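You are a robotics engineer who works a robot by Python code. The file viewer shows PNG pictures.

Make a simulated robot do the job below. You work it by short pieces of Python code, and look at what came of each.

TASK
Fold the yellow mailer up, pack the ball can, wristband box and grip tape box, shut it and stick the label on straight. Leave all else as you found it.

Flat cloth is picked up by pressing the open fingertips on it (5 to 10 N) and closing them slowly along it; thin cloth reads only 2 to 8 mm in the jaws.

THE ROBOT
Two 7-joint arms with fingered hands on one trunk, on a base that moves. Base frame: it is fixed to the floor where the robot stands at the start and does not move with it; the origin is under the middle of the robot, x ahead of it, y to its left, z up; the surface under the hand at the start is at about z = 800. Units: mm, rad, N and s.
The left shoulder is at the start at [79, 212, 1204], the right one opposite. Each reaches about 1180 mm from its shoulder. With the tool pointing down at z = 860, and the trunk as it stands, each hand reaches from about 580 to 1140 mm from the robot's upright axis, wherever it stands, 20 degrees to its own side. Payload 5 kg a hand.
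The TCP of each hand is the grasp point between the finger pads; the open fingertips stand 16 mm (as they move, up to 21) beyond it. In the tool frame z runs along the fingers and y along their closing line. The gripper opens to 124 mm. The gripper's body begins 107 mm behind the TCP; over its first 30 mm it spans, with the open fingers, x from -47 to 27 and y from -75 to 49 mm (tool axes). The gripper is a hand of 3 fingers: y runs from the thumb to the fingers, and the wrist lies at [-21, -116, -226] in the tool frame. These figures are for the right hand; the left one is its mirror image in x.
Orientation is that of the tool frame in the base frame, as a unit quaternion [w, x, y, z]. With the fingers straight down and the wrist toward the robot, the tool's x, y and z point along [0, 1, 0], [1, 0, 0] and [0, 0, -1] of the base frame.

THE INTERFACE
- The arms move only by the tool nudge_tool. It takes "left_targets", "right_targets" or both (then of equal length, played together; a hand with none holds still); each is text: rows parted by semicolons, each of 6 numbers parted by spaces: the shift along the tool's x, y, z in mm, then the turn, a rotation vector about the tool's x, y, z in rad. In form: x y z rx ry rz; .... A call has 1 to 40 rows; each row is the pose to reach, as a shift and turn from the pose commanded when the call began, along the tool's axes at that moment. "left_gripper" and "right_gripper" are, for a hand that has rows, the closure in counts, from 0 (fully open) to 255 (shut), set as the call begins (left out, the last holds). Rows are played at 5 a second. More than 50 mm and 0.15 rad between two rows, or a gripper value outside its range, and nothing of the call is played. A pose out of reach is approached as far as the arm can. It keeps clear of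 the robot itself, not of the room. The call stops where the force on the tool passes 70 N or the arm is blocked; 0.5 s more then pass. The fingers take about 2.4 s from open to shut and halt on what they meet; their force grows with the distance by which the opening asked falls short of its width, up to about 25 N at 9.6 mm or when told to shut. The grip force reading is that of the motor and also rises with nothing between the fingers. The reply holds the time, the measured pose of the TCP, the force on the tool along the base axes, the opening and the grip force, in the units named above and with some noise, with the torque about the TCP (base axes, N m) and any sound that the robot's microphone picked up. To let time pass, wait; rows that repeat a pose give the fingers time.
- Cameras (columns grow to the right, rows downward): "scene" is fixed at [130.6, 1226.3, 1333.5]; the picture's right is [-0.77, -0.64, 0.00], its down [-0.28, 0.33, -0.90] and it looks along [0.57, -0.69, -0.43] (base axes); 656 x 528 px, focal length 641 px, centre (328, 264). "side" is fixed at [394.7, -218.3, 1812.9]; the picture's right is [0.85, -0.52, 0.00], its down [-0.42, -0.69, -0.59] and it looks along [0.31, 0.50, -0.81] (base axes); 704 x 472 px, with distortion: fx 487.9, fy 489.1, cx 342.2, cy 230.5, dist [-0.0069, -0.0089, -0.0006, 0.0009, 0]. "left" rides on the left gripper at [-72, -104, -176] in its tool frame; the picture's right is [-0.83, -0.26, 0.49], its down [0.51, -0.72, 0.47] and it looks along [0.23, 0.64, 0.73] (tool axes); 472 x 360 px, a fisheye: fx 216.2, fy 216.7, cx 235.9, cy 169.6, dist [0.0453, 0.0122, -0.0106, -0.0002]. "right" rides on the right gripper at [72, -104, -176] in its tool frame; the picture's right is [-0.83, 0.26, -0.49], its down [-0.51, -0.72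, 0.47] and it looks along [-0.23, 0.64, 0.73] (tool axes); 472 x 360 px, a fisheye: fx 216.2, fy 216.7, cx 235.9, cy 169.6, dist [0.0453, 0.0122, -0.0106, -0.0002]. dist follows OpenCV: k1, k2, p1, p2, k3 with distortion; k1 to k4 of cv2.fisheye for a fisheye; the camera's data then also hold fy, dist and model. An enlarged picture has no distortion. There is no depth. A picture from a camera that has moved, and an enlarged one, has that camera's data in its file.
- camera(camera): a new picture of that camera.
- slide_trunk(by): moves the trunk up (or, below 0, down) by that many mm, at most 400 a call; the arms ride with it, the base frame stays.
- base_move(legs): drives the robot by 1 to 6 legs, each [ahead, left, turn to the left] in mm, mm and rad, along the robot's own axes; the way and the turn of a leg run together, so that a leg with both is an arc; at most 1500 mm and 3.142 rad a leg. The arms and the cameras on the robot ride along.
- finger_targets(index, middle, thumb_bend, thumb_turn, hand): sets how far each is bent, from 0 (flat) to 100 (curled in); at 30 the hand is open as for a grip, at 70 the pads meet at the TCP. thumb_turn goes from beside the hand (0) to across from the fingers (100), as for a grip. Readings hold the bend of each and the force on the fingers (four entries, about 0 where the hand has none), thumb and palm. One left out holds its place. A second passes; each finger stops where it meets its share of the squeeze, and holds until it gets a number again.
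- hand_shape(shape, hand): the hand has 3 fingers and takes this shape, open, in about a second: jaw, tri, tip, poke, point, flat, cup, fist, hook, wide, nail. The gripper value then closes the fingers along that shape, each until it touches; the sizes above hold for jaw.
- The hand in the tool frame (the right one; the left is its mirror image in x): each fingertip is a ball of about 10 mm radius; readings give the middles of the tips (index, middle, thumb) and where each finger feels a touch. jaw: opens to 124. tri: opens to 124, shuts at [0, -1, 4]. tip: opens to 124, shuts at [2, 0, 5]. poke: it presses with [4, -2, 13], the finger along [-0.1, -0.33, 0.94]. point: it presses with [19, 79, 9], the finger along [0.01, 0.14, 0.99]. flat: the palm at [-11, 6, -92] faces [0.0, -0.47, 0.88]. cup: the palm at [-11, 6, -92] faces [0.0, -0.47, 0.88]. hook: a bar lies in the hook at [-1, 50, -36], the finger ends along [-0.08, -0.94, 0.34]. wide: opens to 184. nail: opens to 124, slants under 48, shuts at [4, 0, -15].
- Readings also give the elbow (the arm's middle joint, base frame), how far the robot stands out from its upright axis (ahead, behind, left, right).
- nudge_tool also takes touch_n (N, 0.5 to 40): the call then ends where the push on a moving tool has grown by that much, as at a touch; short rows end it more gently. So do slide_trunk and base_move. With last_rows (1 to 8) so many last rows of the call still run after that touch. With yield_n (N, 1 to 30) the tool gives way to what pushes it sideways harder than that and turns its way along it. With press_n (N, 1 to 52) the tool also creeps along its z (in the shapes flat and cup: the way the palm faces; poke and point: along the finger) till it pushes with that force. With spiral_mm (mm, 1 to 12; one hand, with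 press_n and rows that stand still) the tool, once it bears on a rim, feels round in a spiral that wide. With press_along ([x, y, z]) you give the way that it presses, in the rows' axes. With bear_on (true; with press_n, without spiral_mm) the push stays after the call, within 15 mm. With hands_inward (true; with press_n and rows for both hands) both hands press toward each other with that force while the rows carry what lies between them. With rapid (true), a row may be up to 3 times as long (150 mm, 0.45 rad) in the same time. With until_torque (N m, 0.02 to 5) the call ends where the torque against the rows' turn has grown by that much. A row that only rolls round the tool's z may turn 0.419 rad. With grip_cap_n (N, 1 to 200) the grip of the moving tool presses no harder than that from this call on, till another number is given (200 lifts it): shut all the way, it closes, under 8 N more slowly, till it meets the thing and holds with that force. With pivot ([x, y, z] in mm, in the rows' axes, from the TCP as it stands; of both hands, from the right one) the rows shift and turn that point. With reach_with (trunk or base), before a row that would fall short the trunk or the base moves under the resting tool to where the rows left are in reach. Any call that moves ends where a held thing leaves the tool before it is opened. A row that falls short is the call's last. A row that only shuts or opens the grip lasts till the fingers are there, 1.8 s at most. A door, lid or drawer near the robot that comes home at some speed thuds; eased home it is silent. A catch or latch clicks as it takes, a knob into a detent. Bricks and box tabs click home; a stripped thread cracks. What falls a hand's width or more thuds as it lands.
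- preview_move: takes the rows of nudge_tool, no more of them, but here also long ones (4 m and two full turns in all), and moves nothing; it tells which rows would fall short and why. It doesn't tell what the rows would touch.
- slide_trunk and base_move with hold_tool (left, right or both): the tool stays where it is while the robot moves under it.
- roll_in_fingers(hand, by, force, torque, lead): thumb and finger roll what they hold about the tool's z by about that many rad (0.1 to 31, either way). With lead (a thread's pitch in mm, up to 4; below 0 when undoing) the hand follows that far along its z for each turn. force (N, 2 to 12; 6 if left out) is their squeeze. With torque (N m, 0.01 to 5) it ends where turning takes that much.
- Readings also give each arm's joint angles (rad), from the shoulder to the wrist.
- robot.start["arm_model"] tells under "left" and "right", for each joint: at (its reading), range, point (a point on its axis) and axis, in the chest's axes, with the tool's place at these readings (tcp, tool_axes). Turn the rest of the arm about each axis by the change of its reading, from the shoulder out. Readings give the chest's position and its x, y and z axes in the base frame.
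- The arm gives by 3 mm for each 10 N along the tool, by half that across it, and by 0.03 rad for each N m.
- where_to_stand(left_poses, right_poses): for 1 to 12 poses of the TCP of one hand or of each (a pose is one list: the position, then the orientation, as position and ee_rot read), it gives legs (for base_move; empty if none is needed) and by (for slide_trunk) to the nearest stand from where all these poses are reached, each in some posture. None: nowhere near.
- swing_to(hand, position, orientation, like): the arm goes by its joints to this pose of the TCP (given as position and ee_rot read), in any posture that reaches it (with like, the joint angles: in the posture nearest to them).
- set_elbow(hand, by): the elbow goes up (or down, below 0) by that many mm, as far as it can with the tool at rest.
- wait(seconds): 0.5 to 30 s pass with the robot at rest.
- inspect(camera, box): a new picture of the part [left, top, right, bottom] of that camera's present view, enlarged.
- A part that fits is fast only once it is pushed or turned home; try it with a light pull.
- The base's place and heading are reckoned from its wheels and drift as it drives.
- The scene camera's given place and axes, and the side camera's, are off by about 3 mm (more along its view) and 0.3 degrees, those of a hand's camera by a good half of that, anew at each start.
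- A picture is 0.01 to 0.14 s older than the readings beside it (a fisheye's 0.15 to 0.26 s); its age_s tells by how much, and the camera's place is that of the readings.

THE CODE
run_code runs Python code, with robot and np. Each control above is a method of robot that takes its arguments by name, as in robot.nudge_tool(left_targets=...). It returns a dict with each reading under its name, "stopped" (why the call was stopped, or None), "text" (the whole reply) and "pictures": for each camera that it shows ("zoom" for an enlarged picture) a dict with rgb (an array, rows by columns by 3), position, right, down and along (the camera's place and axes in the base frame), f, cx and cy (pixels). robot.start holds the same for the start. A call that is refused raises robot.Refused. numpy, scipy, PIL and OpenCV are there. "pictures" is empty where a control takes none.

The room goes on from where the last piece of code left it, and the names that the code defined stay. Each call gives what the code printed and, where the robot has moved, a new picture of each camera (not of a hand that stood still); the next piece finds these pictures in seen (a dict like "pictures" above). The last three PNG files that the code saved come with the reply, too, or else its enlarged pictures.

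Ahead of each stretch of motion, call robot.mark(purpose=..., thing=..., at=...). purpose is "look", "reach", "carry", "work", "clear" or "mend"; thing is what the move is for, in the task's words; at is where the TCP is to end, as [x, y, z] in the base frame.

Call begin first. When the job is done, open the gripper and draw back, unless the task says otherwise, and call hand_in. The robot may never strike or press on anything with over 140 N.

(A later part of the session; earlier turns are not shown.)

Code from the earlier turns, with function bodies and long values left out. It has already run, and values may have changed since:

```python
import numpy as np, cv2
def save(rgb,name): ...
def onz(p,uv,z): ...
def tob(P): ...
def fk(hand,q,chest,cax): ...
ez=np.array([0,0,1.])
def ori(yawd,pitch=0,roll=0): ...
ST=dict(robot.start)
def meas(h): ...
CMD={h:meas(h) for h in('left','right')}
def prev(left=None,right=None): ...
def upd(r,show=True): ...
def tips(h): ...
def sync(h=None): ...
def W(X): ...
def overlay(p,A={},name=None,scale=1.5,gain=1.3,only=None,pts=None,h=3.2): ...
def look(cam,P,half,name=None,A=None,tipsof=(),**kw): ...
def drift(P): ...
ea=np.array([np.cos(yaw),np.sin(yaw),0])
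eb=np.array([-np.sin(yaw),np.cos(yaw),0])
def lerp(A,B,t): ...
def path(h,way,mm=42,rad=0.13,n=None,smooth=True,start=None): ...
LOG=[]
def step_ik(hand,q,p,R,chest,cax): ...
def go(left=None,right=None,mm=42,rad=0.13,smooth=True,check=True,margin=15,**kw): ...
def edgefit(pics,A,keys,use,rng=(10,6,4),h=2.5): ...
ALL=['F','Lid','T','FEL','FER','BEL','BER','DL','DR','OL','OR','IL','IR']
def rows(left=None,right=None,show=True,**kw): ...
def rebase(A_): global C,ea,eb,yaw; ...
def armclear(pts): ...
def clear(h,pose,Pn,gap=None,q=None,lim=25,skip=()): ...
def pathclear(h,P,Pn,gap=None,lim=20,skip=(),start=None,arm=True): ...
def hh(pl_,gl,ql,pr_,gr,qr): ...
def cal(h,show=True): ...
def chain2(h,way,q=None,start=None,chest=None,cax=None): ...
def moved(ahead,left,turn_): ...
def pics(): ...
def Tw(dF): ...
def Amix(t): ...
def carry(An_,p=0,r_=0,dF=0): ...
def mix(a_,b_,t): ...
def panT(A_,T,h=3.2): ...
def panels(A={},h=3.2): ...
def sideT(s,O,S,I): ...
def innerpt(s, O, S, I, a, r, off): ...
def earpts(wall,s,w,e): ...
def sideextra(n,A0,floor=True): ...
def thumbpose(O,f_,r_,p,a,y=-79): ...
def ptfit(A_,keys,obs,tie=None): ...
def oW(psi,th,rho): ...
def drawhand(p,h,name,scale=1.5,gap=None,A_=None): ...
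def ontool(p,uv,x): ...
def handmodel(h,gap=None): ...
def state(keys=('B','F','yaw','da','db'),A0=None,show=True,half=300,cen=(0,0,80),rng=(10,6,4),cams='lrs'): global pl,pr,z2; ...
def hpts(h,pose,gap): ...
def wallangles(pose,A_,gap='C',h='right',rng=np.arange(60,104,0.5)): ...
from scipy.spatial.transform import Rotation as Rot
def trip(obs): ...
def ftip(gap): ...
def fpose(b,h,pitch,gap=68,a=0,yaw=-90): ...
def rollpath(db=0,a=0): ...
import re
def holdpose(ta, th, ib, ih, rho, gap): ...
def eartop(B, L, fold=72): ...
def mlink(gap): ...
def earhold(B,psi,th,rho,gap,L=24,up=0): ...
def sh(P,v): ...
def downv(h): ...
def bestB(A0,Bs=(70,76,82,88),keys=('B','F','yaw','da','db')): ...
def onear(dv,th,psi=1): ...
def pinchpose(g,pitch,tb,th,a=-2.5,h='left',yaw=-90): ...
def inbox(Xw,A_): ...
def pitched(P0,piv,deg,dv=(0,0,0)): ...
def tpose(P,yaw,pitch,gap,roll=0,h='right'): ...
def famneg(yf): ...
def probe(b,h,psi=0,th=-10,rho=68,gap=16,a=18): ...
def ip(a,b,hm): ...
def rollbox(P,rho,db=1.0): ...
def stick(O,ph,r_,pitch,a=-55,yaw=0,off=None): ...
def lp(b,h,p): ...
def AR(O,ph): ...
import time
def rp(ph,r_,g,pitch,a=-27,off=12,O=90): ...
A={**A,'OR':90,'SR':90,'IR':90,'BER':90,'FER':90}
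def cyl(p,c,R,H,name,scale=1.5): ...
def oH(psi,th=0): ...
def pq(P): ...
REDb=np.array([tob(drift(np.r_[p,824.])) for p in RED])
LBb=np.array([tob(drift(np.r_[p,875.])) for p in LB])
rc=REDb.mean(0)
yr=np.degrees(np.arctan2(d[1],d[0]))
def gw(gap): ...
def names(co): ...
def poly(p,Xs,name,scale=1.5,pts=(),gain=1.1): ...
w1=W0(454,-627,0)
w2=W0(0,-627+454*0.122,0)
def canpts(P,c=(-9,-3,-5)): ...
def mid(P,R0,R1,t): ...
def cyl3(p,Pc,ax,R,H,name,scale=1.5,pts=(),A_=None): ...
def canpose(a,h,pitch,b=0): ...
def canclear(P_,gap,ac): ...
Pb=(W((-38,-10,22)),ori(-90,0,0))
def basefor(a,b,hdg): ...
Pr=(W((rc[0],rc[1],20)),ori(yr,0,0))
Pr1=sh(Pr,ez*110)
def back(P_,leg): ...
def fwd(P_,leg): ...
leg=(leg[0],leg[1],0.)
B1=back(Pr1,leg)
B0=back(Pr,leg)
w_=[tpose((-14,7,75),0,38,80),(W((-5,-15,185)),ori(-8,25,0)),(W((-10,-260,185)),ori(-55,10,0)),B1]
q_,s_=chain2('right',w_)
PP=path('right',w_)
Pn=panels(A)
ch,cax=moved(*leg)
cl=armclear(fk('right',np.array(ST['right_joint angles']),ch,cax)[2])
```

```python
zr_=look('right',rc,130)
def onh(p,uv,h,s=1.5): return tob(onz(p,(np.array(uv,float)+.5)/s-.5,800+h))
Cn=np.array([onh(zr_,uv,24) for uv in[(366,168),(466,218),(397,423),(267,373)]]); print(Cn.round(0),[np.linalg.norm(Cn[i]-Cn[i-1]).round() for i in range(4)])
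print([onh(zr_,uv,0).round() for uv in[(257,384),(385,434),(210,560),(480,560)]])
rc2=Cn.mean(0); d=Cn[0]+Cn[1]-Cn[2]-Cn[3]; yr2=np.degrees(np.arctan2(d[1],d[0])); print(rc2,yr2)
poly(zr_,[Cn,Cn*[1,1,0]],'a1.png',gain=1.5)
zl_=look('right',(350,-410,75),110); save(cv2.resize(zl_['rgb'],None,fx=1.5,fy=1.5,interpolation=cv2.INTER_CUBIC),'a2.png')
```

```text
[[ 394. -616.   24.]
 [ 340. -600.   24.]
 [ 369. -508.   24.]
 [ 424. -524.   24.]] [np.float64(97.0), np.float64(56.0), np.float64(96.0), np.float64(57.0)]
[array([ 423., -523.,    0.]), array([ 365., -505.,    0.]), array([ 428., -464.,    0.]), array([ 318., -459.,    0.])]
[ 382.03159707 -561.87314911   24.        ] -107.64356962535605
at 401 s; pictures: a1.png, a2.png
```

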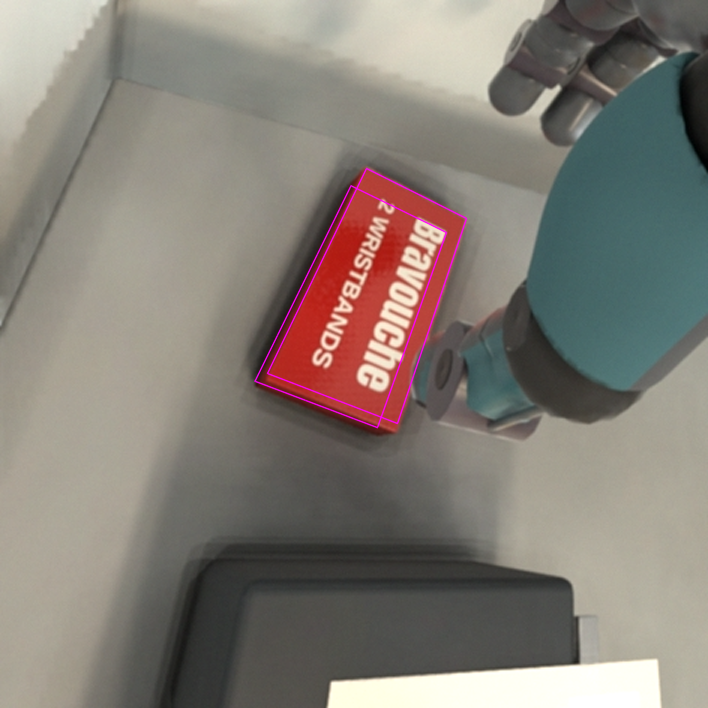

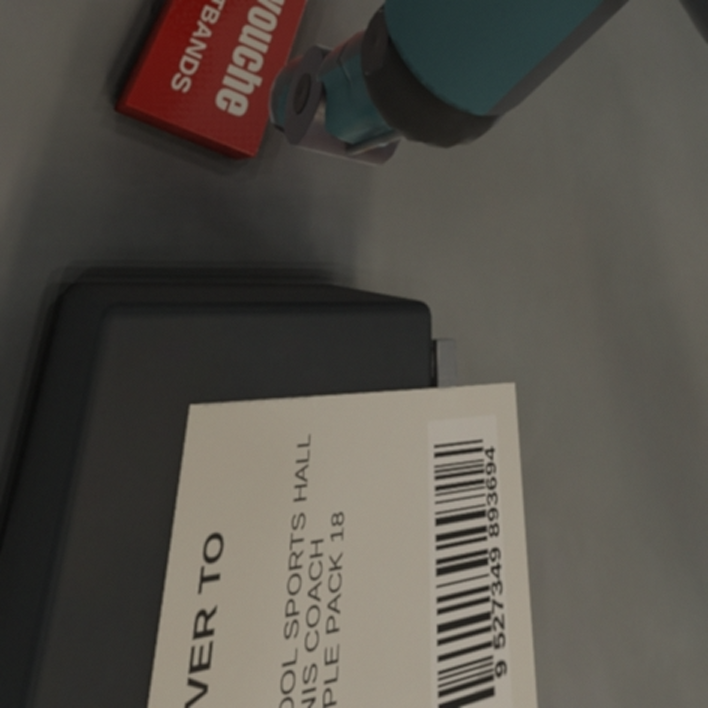

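```python
zlabel0=zl_; Rr_=ori(yr2,0,0); Pr=(W((rc2[0],rc2[1],19))+Rr_[:,0]*2,Rr_)
Pm,rad,N=handmodel('right',116); Pw=Pr[0]+Pm@Pr[1].T; e_=drift(w1)-drift(w2); e_/=np.linalg.norm(e_); dd=(drift(w1)-Pw)@e_-rad; print('back wall',dd.min(),N[dd.argmin()])
robot.mark(purpose='reach',thing='wristband box',at=[float(v) for v in Pr[0]])
go(right=[sh(Pr,ez*60),Pr],mm=17,right_gripper=gw(120),margin=5)
time.sleep(0.3)
z=look('right',rc2,100); poly(z,[Cn],'a1.png',pts=tips('right'))
```

```text
back wall 22.27105524372417 cam
t 402.9 stopped: None ["right joints allow a turn about the tool's z of: [0.175, -2.793]", 'stops so far: 1']
  l tcp [ 65.2 292.3 151.4] F [ 0.8 -0.3  0.2] gap 108.9 ff [5.2, 8.5, 0.0, 0.0, 14.1, 0.1] elb [-226.  585.  483.] 
     tips [[25.2, 249.5, 145.0], [44.9, 236.1, 145.9], [101.7, 342.7, 146.6]]
  r tcp [ 384.2 -561.7   18. ] F [0.6 0.2 0.3] gap 118.1 ff [0.0, 0.0, 0.1, 0.0, 0.0, 0.0] elb [ -34. -379.  301.] 
     tips [[371.4, -629.6, 12.8], [347.8, -623.1, 12.7], [406.8, -495.3, 15.1]]
at 403 s; pictures: scene, right, side, a1.png
```

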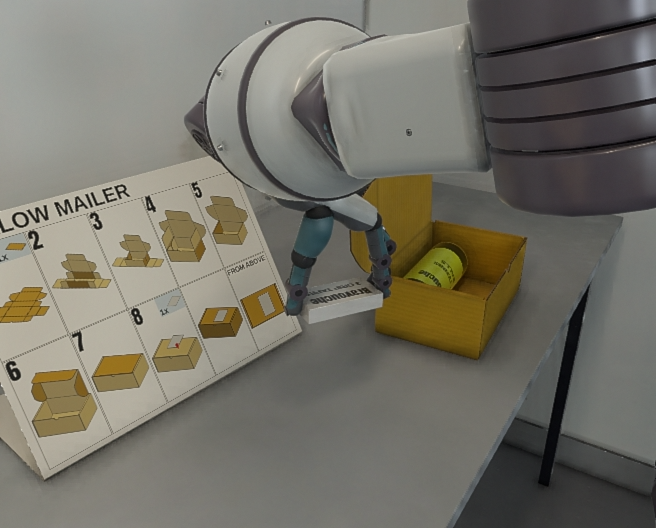

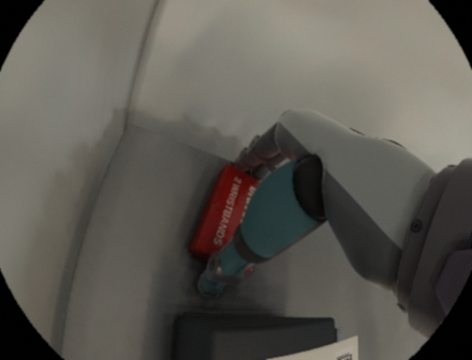

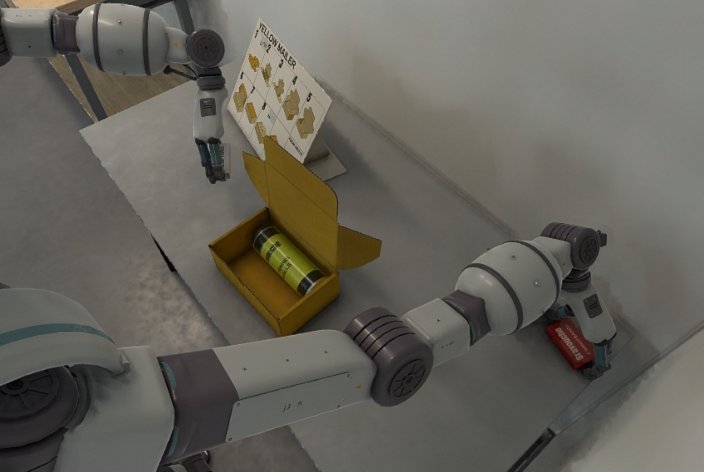

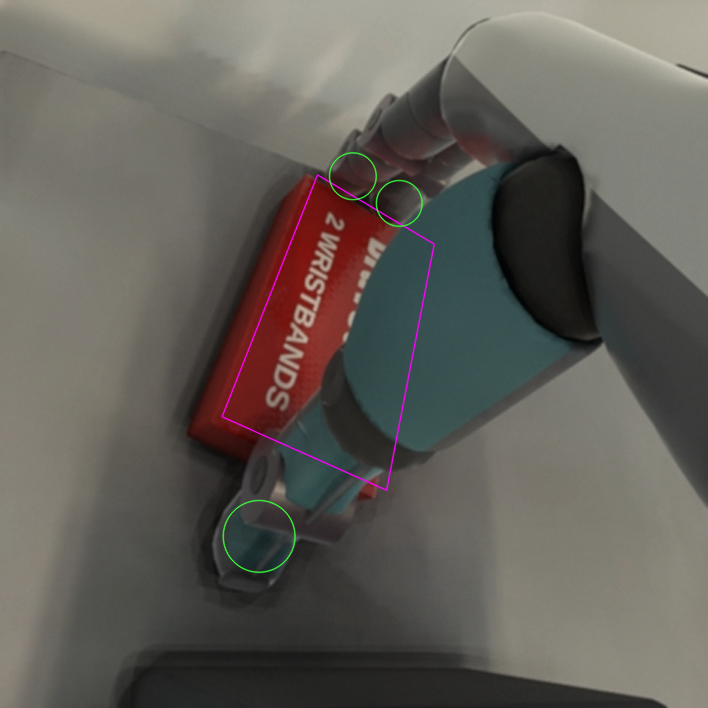

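```python
rows(right=[CMD['right']]*7,right_gripper=255,grip_cap_n=16)
print(ST['right_fingertips'],ST['right_gripper_force'])
ff=ST['right_finger forces']
if ff[4]>8 and ff[0]+ff[1]>8:
    up_=sh(CMD['right'],ez*118-ea*10)
    robot.mark(purpose='carry',thing='wristband box',at=[float(v) for v in W((-38,-10,22))])
    go(right=[sh(CMD['right'],ez*40),up_],mm=25,margin=5)
    time.sleep(0.3); z=look('right',tob(meas('right')[0]),100); poly(z,[],'a1.png',pts=tips('right'))
```

```text
t 405.7 stopped: None ["right joints allow a turn about the tool's z of: [0.175, -2.793]", 'stops so far: 1']
  l tcp [ 64.9 292.3 151.1] F [ 0.  -0.5 -0.5] gap 108.9 ff [5.3, 8.5, 0.0, 0.0, 14.0, 0.0] elb [-225.  583.  483.] 
     tips [[24.9, 249.4, 144.8], [44.6, 236.0, 145.7], [101.3, 342.7, 146.1]]
  r tcp [ 383.6 -562.    17.6] F [0.4 0.5 0.2] gap 98.2 ff [9.7, 4.5, 0.0, 0.0, 14.5, 0.0] elb [ -37. -378.  299.] 
     tips [[376.2, -611.9, 13.5], [352.7, -606.3, 12.1], [402.7, -500.2, 14.2]]
[[7.8, 49.8, 3.9], [-16.3, 51.5, 5.3], [-0.3, -64.7, 3.7]] 15.7
t 407.2 stopped: None ["right joints allow a turn about the tool's z of: [0.524, -3.142]", 'stops so far: 1']
  l tcp [ 64.3 291.9 152.4] F [-0.2 -0.5 -0.5] gap 108.9 ff [5.3, 8.5, 0.0, 0.0, 13.9, 0.0] elb [-225.  583.  483.] 
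     tips [[24.3, 249.0, 146.1], [44.0, 235.7, 146.9], [100.7, 342.3, 147.5]]
  r tcp [ 373.  -562.3  138.4] F [-0.5 -0.7 -0.9] gap 98.4 ff [9.2, 4.6, 0.1, 0.0, 13.8, 0.0] elb [ -47. -398.  294.] 
     tips [[365.5, -612.1, 134.4], [342.0, -606.5, 133.0], [391.3, -499.0, 134.2]]
at 407 s; pictures: scene, right, side, a1.png
```

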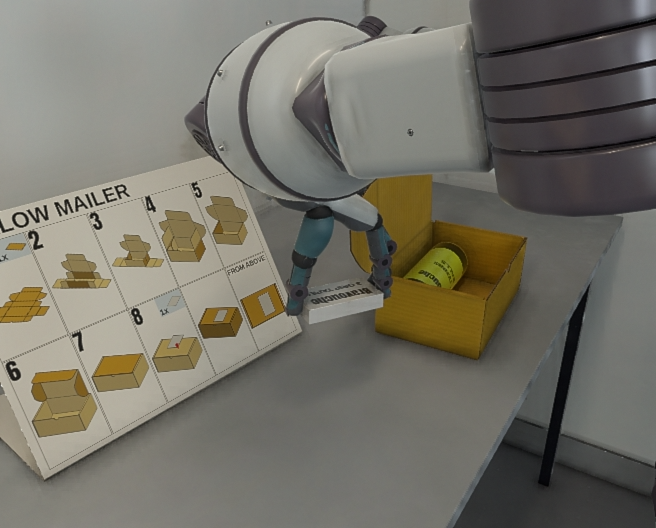

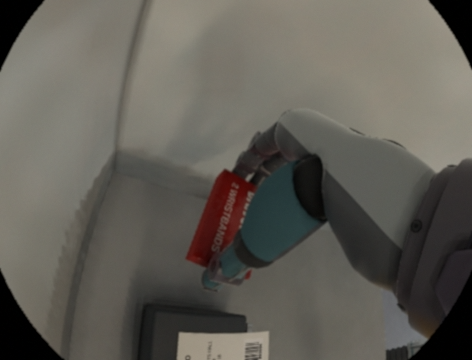

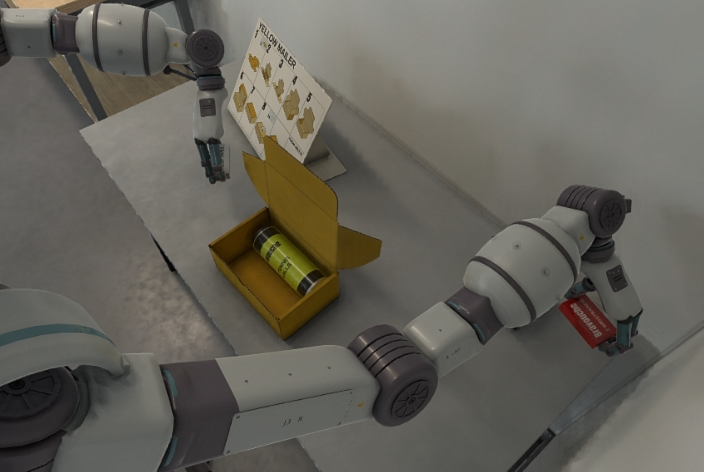

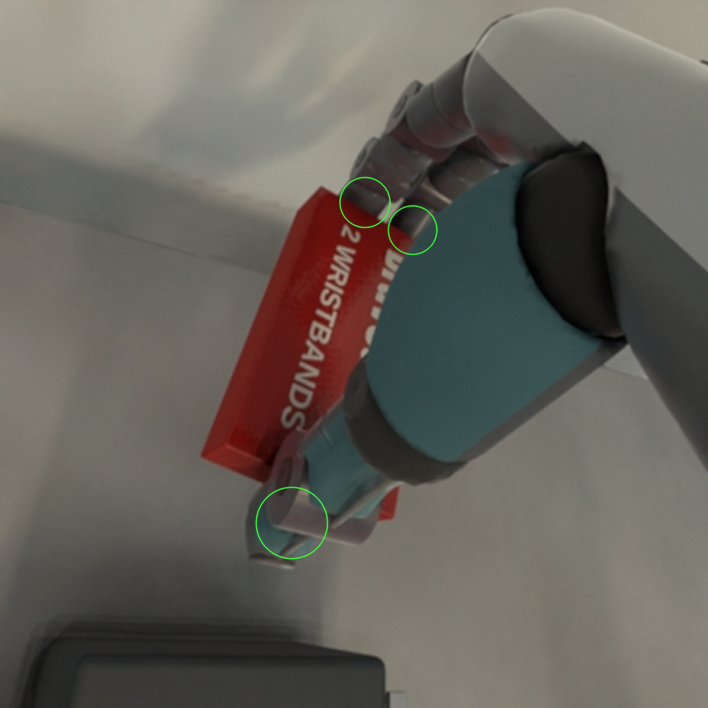

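```python
def oHL(psi,th=0):   # left hand, camera up
    z=np.cos(np.radians(psi))*ea+np.sin(np.radians(psi))*eb; return np.array([-ez,np.cross(z,-ez),z]).T
print(tob([*ST['robot x, y, heading'][:2],800]))
for bs in[(-690,40,3.6),(-690,80,3.6),(-720,40,3.6),(-720,0,3.6)]:
    lg=basefor(*bs); lg=(lg[0],lg[1],0); print('---',bs,np.round(lg))
    wr=[(W((-30,-260,170)),ori(-95,0,0)),(W((-38,-12,150)),ori(-90,0,0)),(W((-38,-12,21)),ori(-90,0,0))]
    wr_=[back(P_,lg) for P_ in wr]; ch,cax=moved(*lg)
    q_,s_=chain2('right',wr,start=fwd(CMD['right'],lg),chest=ch,cax=cax); print(s_); print(prev(right=path('right',wr_,mm=60,rad=.2))['text'][:230].split('\n')[0])
    wl=[(W((-38,0,160)),ori(-90,0,0)),(W((-38,0,45)),ori(-90,0,0)),(W((-38,0,160)),ori(-90,0,0)),(W((-20,260,200)),lerp((0,ori(-90,0,0)),(0,oHL(-64)),.6)[1]),(W((130,220,200)),oHL(-80)),(W((50,105,205)),oHL(-64))]
    q_,s_=chain2('left',wl,start=fwd(CMD['left'],lg),chest=ch,cax=cax); print(q_.round(1),s_); print(prev(left=path('left',[back(P_,lg) for P_ in wl],mm=60,rad=.2))['text'][:230].split('\n')[0])
```

```text
[-476.75753247  -42.18097893    0.        ]
--- (-690, 40, 3.6) [-208.   96.    0.]
(-398,-51,149|w273 c999 t172 e0 j4 1.8) (-438,18,154|w404 c999 t193 e72 j4 1.7) (-479,16,134|w404 c999 t132 e0 j4 1.5)
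every row is in reach
[ 0.6  0.5 -0.6  1.8 -0.1 -0.2  2.3] (-254,479,472|w532 c999 t291 e0 j4 1.6) (-259,459,409|w532 c999 t184 e0 j4 1.5) (-254,479,472|w532 c999 t222 e0 j4 1.6) (-496,658,360|w533 c999 t191 e0 j4 1.6) (-426,571,284|w533 c999 t120 e0 j4 1.4) (-530,487,151|w562 c999 t121 e0 j4 1.8)
every row is in reach
--- (-690, 80, 3.6) [-205.  136.    0.]
(-392,-43,144|w309 c999 t173 e1 j4 1.8) (-440,56,152|w445 c999 t196 e48 j4 1.7) (-483,51,130|w445 c999 t131 e0 j4 1.6)
every row is in reach
[ 0.6  0.5 -0.7  1.8 -0.2 -0.2  2.4] (-239,489,471|w532 c999 t291 e0 j4 1.6) (-246,469,407|w532 c999 t184 e0 j4 1.5) (-239,489,471|w532 c999 t222 e0 j4 1.6) (-487,687,345|w533 c999 t191 e0 j4 1.7) (-422,593,267|w533 c999 t120 e0 j4 1.4) (-517,505,143|w562 c999 t117 e0 j4 1.8)
every row is in reach
--- (-720, 40, 3.6) [-238.   98.    0.]
(-407,-63,159|w272 c999 t188 e1 j4 1.7) (-444,18,167|w402 c999 t201 e62 j4 1.6) (-481,15,146|w402 c999 t136 e0 j4 1.5)
every row is in reach
[ 0.6  0.5 -0.7  1.7 -0.1 -0.2  2.3] (-276,464,469|w532 c999 t291 e0 j4 1.5) (-282,443,406|w532 c999 t184 e0 j4 1.4) (-276,464,470|w532 c999 t222 e0 j4 1.5) (-503,645,355|w533 c999 t191 e0 j4 1.5) (-432,553,287|w533 c999 t120 e0 j4 1.3) (-533,483,160|w562 c999 t122 e0 j4 1.7)
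every row is in reach
--- (-720, 0, 3.6) [-240.   58.    0.]
(-413,-72,165|w233 c999 t189 e0 j4 1.7) (-440,-19,171|w362 c999 t198 e85 j4 1.6) (-474,-20,152|w362 c999 t137 e1 j4 1.4)
every row is in reach
[ 0.6  0.6 -0.6  1.7 -0.  -0.1  2.3] (-292,452,470|w532 c999 t292 e0 j4 1.6) (-296,430,408|w532 c999 t184 e0 j4 1.4) (-292,452,470|w532 c999 t222 e0 j4 1.6) (-509,614,368|w533 c999 t191 e0 j4 1.5) (-435,528,302|w533 c999 t120 e0 j4 1.2) (-542,467,171|w562 c999 t122 e0 j4 1.7)
every row is in reach
at 407 s; pictures: scene, side
```

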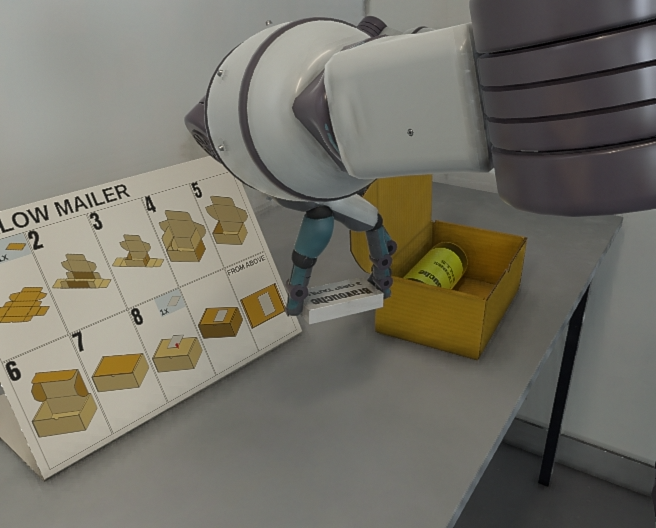

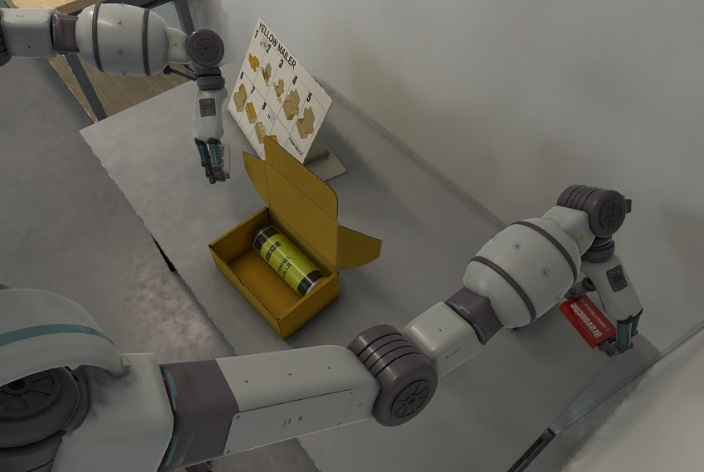

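```python
lg=basefor(-705,70,3.6)
robot.mark(purpose='carry',thing='wristband box',at=[float(v) for v in W((-38,-10,22))])
r_=robot.base_move(legs=[[float(lg[0]),float(lg[1]),0.0]]); upd(r_); LOG.append(r_['text']); sync(); print(ST['robot x, y, heading'])
wr=[(W((-15,-260,165)),ori(-95,0,0)),(W((-38,-12,140)),ori(-90,0,0))]
PP=path('right',wr); print(chain2('right',wr),prev(right=PP)['text'][:200].split('\n')[0],pathclear('right',PP,panels(A),98,lim=30))
```

```text
t 409.7 stopped: None ['stops so far: 1']
  l tcp [-159.5  401.6  151.2] F [-0.1 -0.6 -0.7] gap 108.5 ff [5.7, 8.5, 0.1, 0.0, 14.3, 0.0] elb [-450.  691.  483.] 
     tips [[-200.7, 359.3, 144.0], [-180.2, 345.5, 145.7], [-122.7, 451.8, 146.3]]
  r tcp [ 145.5 -453.5  136.2] F [-0.6  0.2 -1.8] gap 98.0 ff [9.5, 4.5, 0.2, 0.0, 13.7, 0.0] elb [-275. -290.  295.] 
     tips [[139.3, -503.1, 131.2], [114.3, -497.6, 130.8], [164.2, -390.4, 132.0]]
[-140.6, 307.8, 0.261]
(array([ 0.69190893, -0.37143   , -0.0400768 ,  1.67452465, -1.16471903,
       -1.97713   ,  1.25571191]), '(-391,-60,153|w297 c999 t180 e1 j4 1.7) (-446,44,156|w432 c999 t193 e45 j4 1.7)') every row is in reach {'T:cam': (25, 7)}
at 410 s; pictures: scene, right, left, side
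```

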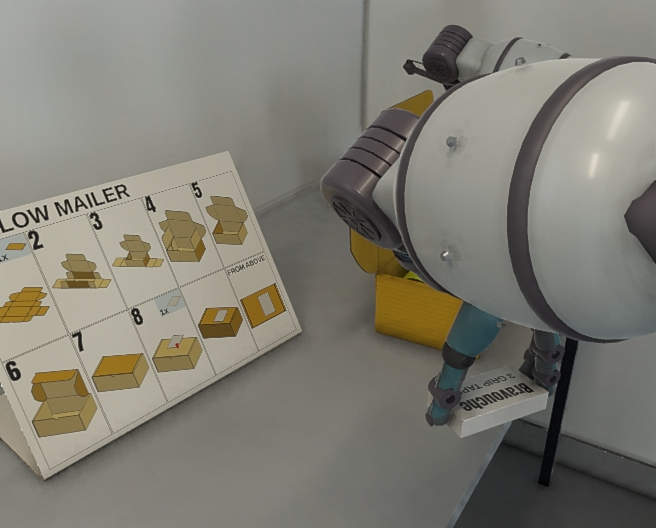

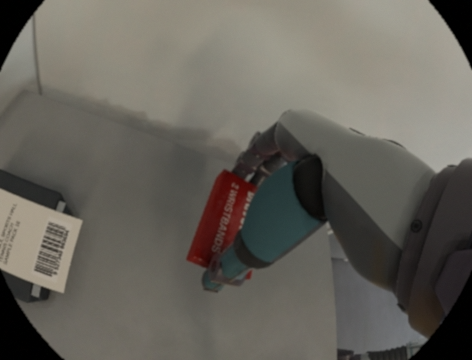

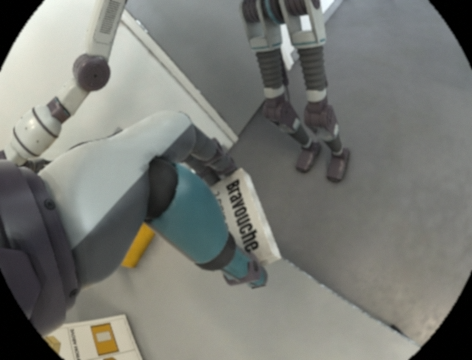

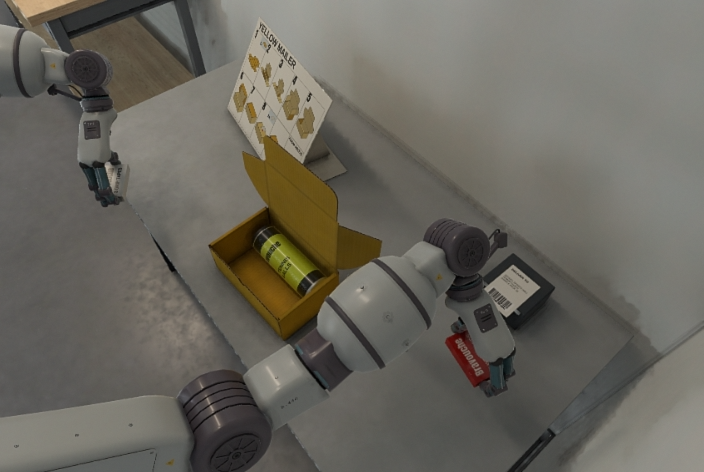

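```python
zlabel1=look('right',(335,-400,70),100); save(cv2.resize(zlabel1['rgb'],None,fx=1.5,fy=1.5,interpolation=cv2.INTER_CUBIC),'a3.png')
wr=[(W((-35,-270,165)),ori(-95,0,0)),(W((-38,-12,140)),ori(-90,0,0))]
go(right=wr,mm=32)
time.sleep(0.3)
pr=look('right',(0,0,50),200); z2=look('side',(0,0,80),260)
r1=edgefit([pr],A,['B','F','yaw','da','db'],ALL)
overlay(pr,r1,'a1.png',pts=tips('right')); overlay(z2,r1,'a2.png',pts=tips('right'))
```

```text
t 417.4 stopped: None ["right joints allow a turn about the tool's z of: [0.175, -2.443]", 'stops so far: 1']
  l tcp [-159.6  402.1  151.1] F [ 0.3 -1.   0.7] gap 108.4 ff [6.0, 8.4, 0.1, 0.1, 14.5, 0.1] elb [-451.  695.  481.] 
     tips [[-199.6, 359.7, 144.0], [-180.2, 346.0, 145.7], [-122.9, 452.3, 146.1]]
  r tcp [-40.8 -11.7 139. ] F [-0.7 -0.9 -0.5] gap 97.2 ff [8.9, 4.0, 0.0, 0.0, 12.7, 0.0] elb [-198. -279.  548.] 
     tips [[-31.5, -60.8, 134.2], [-56.5, -62.0, 134.3], [-40.9, 54.2, 135.1]]
fit {'B': 87.13, 'F': 89.29, 'yaw': 1.41, 'da': 6.47, 'db': -6.61} 86 med 0.48
at 417 s; pictures: scene, right, side, a3.png, a1.png, a2.png
```

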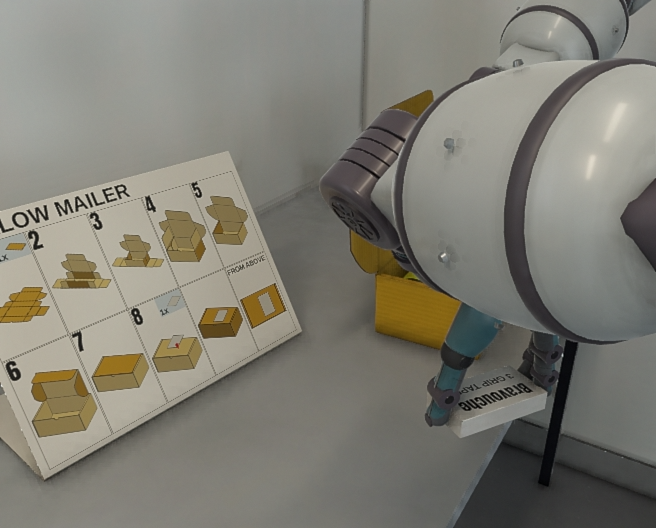

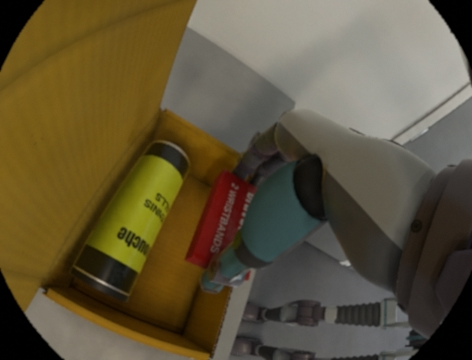

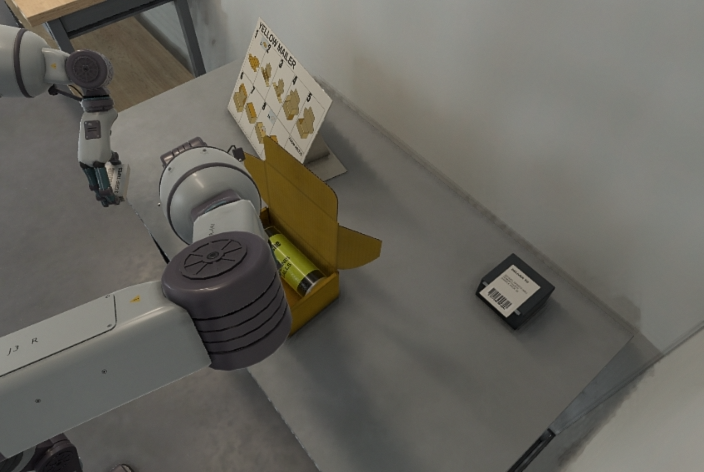

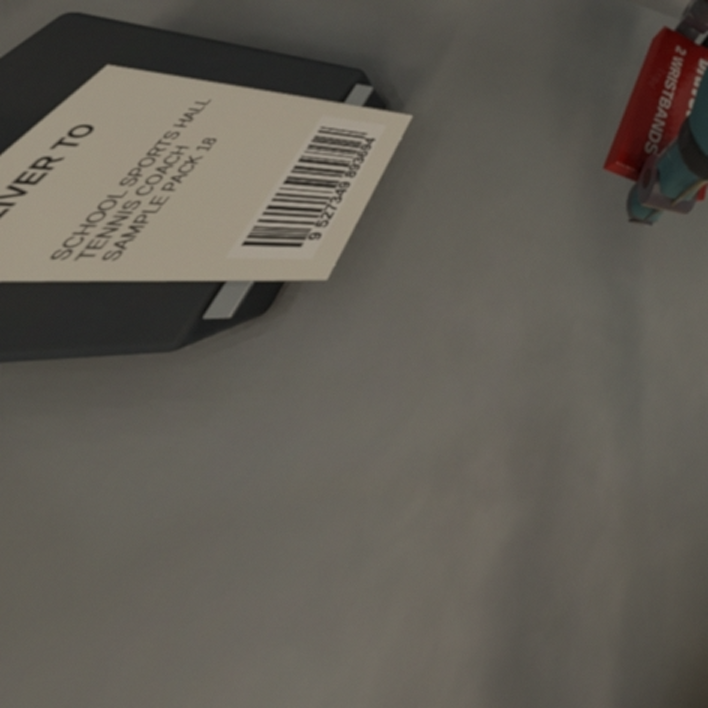

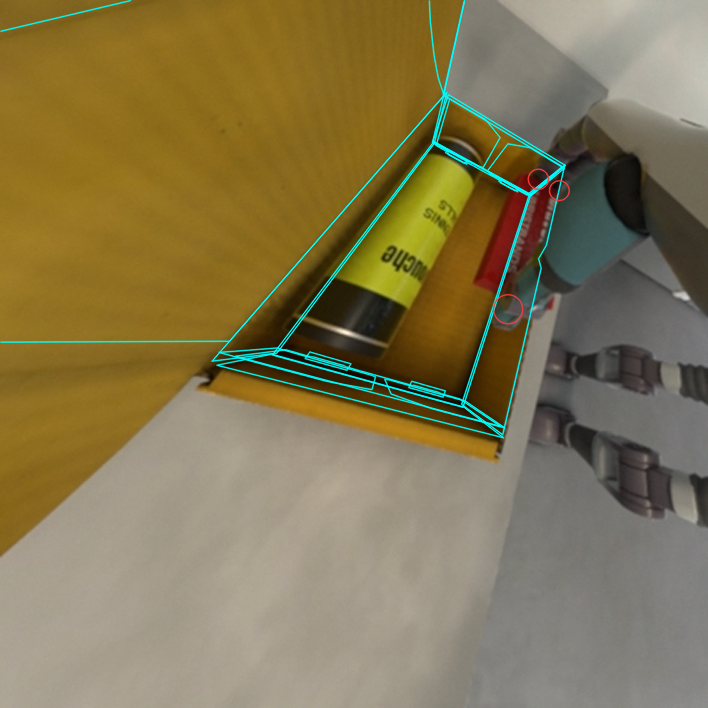

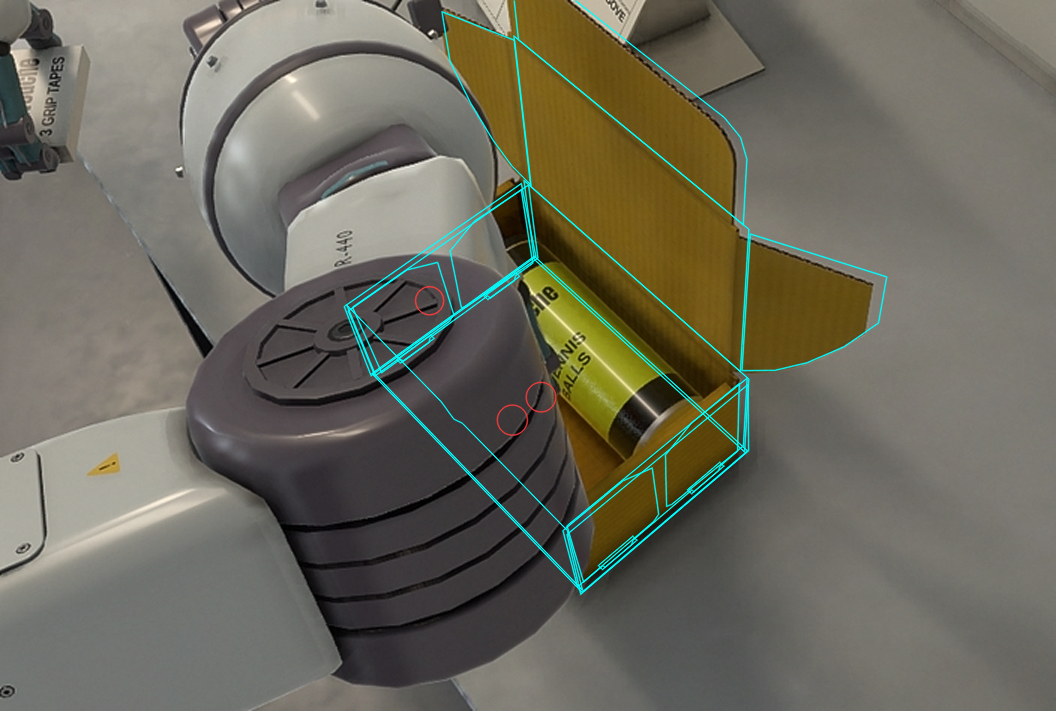

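```python
print([l for l in LOG[-1].split('\n') if not re.match('(left|right)_',l)]); print(ST['right_joint angles'])
pr=look('right',(-5,0,60),150); im=np.clip(pr['rgb']*1.3,0,255).astype(np.uint8); save(cv2.resize(im,None,fx=2,fy=2,interpolation=cv2.INTER_CUBIC),'a1.png')
for db0 in(0,5,10): r1=edgefit([pr],{**A,'db':db0,'da':4},['yaw','da','db'],ALL,rng=(8,5,3))
overlay(pr,r1,'a2.png',scale=2,pts=tips('right'))
```

```text
['clock: 417.4', "right joints allow a turn about the tool's z of: [0.175, -2.443]", 'trunk travel left (down, up): [-528.0, 35.0]', 'robot x, y, heading: [-140.6, 307.9, 0.262]', 'stands out: [754.0, 260.0, 694.0, 462.0]', 'chest position: [-126.0, 313.6, 1348.5]', 'chest axes: [[0.9348, 0.2461, -0.2562], [-0.2546, 0.967, -0.0003], [0.2477, 0.0655, 0.9666]]', 'stops so far: 1']
[1.871, 0.414, -2.009, 1.682, 1.408, -1.777, 2.915]
fit {'yaw': 1.37, 'da': 2.63, 'db': -7.51} 62 med 1.07
fit {'yaw': 2.32, 'da': 3.87, 'db': 3.01} 53 med 1.18
fit {'yaw': 1.36, 'da': 2.55, 'db': 8.96} 68 med 1.01
at 417 s; pictures: a1.png, a2.png
```

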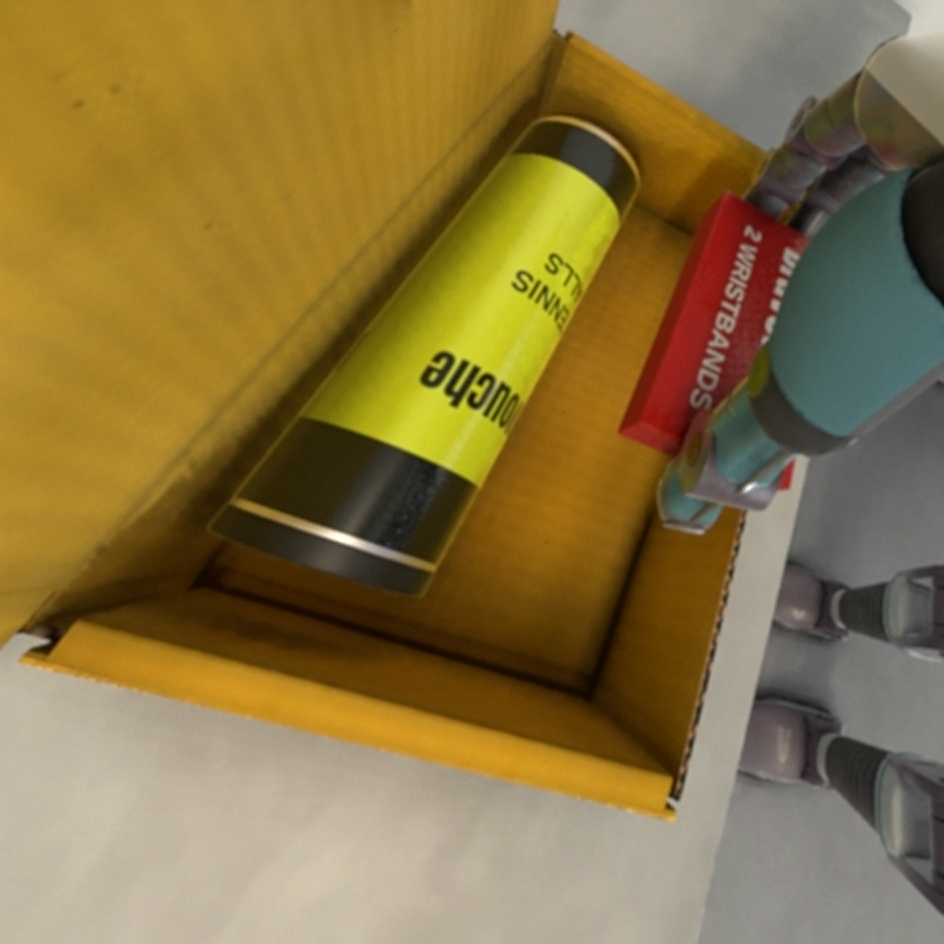

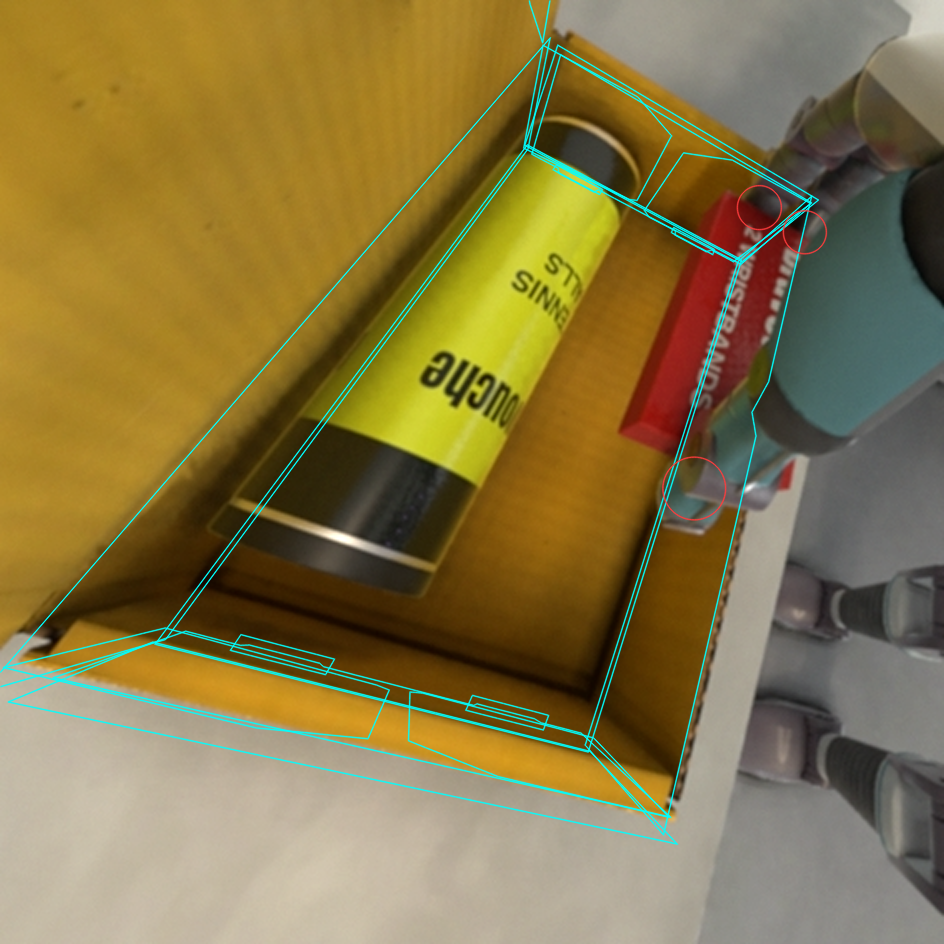

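```python
print([onh(pr,uv,99,2).round(0) for uv in[(22,660),(677,819),(568,32),(78,622),(672,775),(741,520)]])
print([onh(pr,uv,3,2).round(0) for uv in[(197,588),(590,700),(650,530)]])
print('can',[onh(pr,uv,42,2).round(0) for uv in[(428,595),(640,185),(208,530)]])
hb=tob(meas('right')[0])[2]-17.6
print('red',[onh(pr,uv,hb+h_,2).round(0) for uv,h_ in[((620,432),0),((636,418),24),((727,193),24),((790,488),0)]])
```

```text
[array([ 86., 131.,  99.]), array([-81., 129.,  99.]), array([  88., -126.,   99.]), array([ 82., 124.,  99.]), array([-76., 121.,  99.]), array([-78.,  50.,  99.])]
[array([ 81., 122.,   3.]), array([-76., 119.,   3.]), array([-77.,  53.,   3.])]
can [array([ 10., 102.,  42.]), array([  14., -105.,   42.]), array([ 83., 104.,  42.])]
red [array([-15.,  45., 121.]), array([-12.,  45., 145.]), array([-12., -49., 145.]), array([-83.,  39., 121.])]
at 417 s; pictures: none, as the robot has not moved
```

```python
A=rebase({**A,'da':2.7,'db':1.5,'yaw':0.3})
Ro=ori(-90,0,0); w_=[(W((-34,-11,105)),Ro),(W((-34,-11,30)),Ro)]
print(prev(right=path('right',w_+[(W((-34,-11,17)),Ro)]))['text'][:100].split('\n')[0])
robot.mark(purpose='carry',thing='wristband box',at=[float(v) for v in W((-34,-11,21))])
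go(right=w_,mm=22,show=False); print(ST['stopped'],ST['right_force'],tob(meas('right')[0]))
if not ST['stopped'] and np.linalg.norm(ST['right_force'])<4:
    go(right=[(W((-34,-11,17)),Ro)],mm=4,touch_n=2.5)
time.sleep(0.3); pr=look('right',(-20,0,30),130); overlay(pr,A,'a1.png',scale=2,pts=tips('right'))
```

```text
every row is in reach
None [-0.4, -0.8, 0.1] [-35.47073175 -11.0100968   30.2       ]
t 421.3 stopped: stopped in row 4 (right hand): the force on the tool changed by as much as was asked; the commanded pose now lies on the row's line, as far along as the tool got ["right joints allow a turn about the tool's z of: [0.175, -2.443]", 'stops so far: 1', "stopped in row 4 (right hand): the force on the tool changed by as much as was asked; the commanded pose now lies on the row's line, as far along as the tool got"]
  l tcp [-160.   401.2  151.1] F [-0.1  0.2 -0.6] gap 108.0 ff [6.0, 8.6, 0.0, 0.0, 14.5, 0.0] elb [-449.  693.  483.] 
     tips [[-200.5, 359.9, 143.9], [-181.0, 345.2, 145.7], [-123.1, 451.3, 146.1]]
  r tcp [-34.8 -12.6  22.3] F [-0.3  0.3  0.5] gap 97.1 ff [8.7, 4.0, 0.0, 0.0, 12.5, 0.0] elb [-198. -248.  478.] 
     tips [[-25.4, -61.7, 17.4], [-50.1, -62.3, 17.6], [-36.0, 53.6, 18.6]]
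at 421 s; pictures: scene, right, side, a1.png
```

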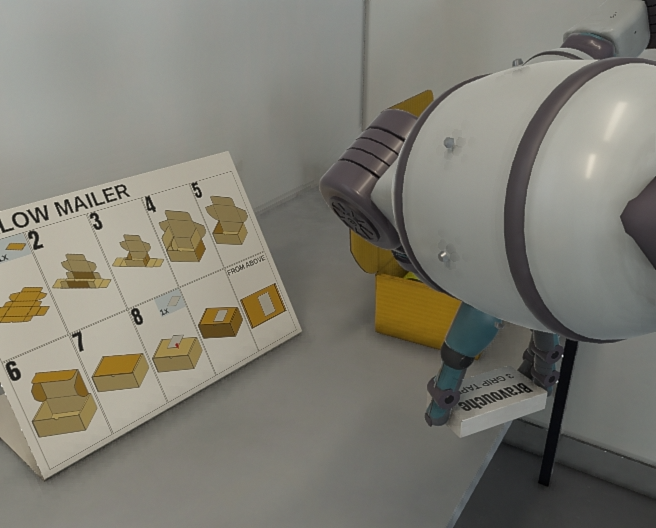

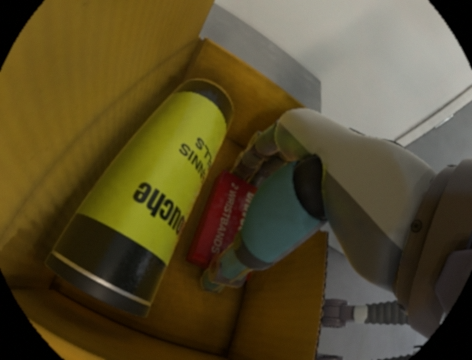

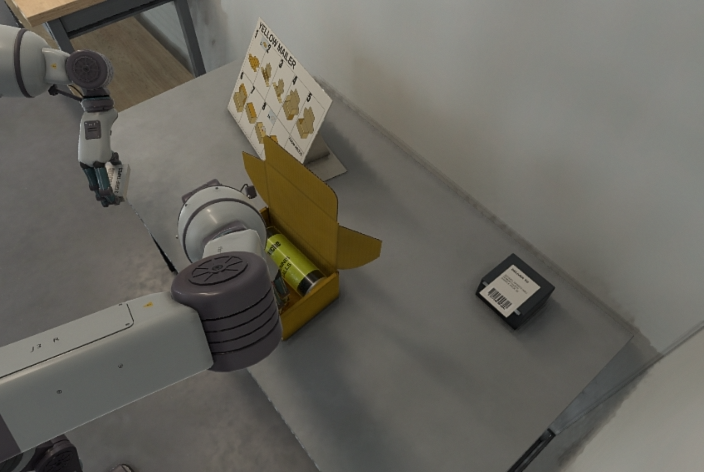

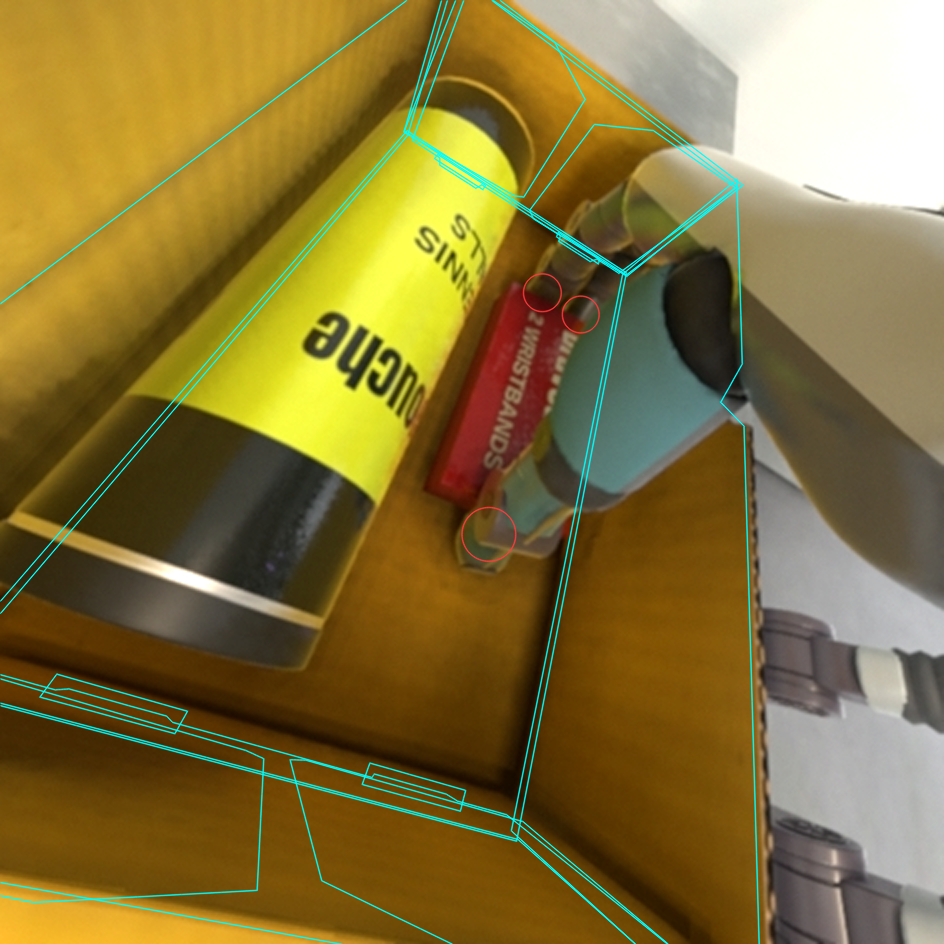

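```python
cal('right')
up_=(W((-36,-12,135)),Ro)
wr=[up_,(W((-50,-150,175)),ori(-65,8,0)),(W((-40,-300,230)),ori(-15,25,0))]
wl=[lerp(CMD['left'],(W((-120,330,160)),ori(-115,0,0)),.5),(W((-70,190,165)),ori(-102,0,0)),(W((-35,4,140)),ori(-90,0,0))]
q_,s_=chain2('right',wr+[(W((60,-20,360)),ori(0,35,0)),(W((95,-20,320)),ori(0,35,0)),(W((35,-20,225)),ori(0,80,0))]); print(q_.round(2),s_); print(chain2('left',wl))
PR=path('right',wr,n=16); PL=path('left',wl,n=16)
print(prev(left=PL,right=PR)['text'][:250].split('\n')[0])
ql=np.array(ST['left_joint angles']); qr=np.array(ST['right_joint angles']); o=[]
for a_,b_ in zip(PL,PR):
    ql=step_ik('left',ql,*a_,ST['chest position'],ST['chest axes'])[0]; qr=step_ik('right',qr,*b_,ST['chest position'],ST['chest axes'])[0]; o.append(hh(a_,104,ql,b_,120,qr)[0])
print(o); print(pathclear('right',PR,panels(A),120,lim=20),pathclear('left',PL,panels(A),104,lim=25))
```

```text
cmd-meas right [-1.   0.6 -1.5]
[ 1.75  0.51 -2.44  1.86 -0.73 -1.95  2.33] (-198,-273,544|w334 c999 t198 e0 j4 1.7) (-253,-389,605|w214 c999 t281 e0 j4 2.0) (-473,-579,596|w5 c999 t304 e0 j4 2.2) (-289,-410,687|w23 c999 t330 e0 j4 2.1) (-270,-395,663|w197 c999 t379 e0 j4 2.0) (-223,-330,485|w207 c999 t96 e0 j4 1.9)
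(array([ 1.65003036,  0.44320844, -1.69658379,  1.53683458, -1.31857236,
        0.82585246,  2.43831774]), '(-428,683,479|w602 c999 t295 e0 j4 1.7) (-335,604,471|w552 c999 t297 e0 j4 1.7) (-254,479,461|w527 c999 t279 e0 j4 1.5)')
every row is in reach
[177, 158, 146, 145, 148, 155, 163, 153, 147, 146, 150, 155, 163, 175, 188, 200]
{'base:thumb': (19, 1), 'base:middle': (19, 1), 'base:index': (19, 1), 'F:middle': (13, 1), 'FER:middle': (17, 1), 'IR:middle': (17, 1)} {}
at 421 s; pictures: scene, side
```

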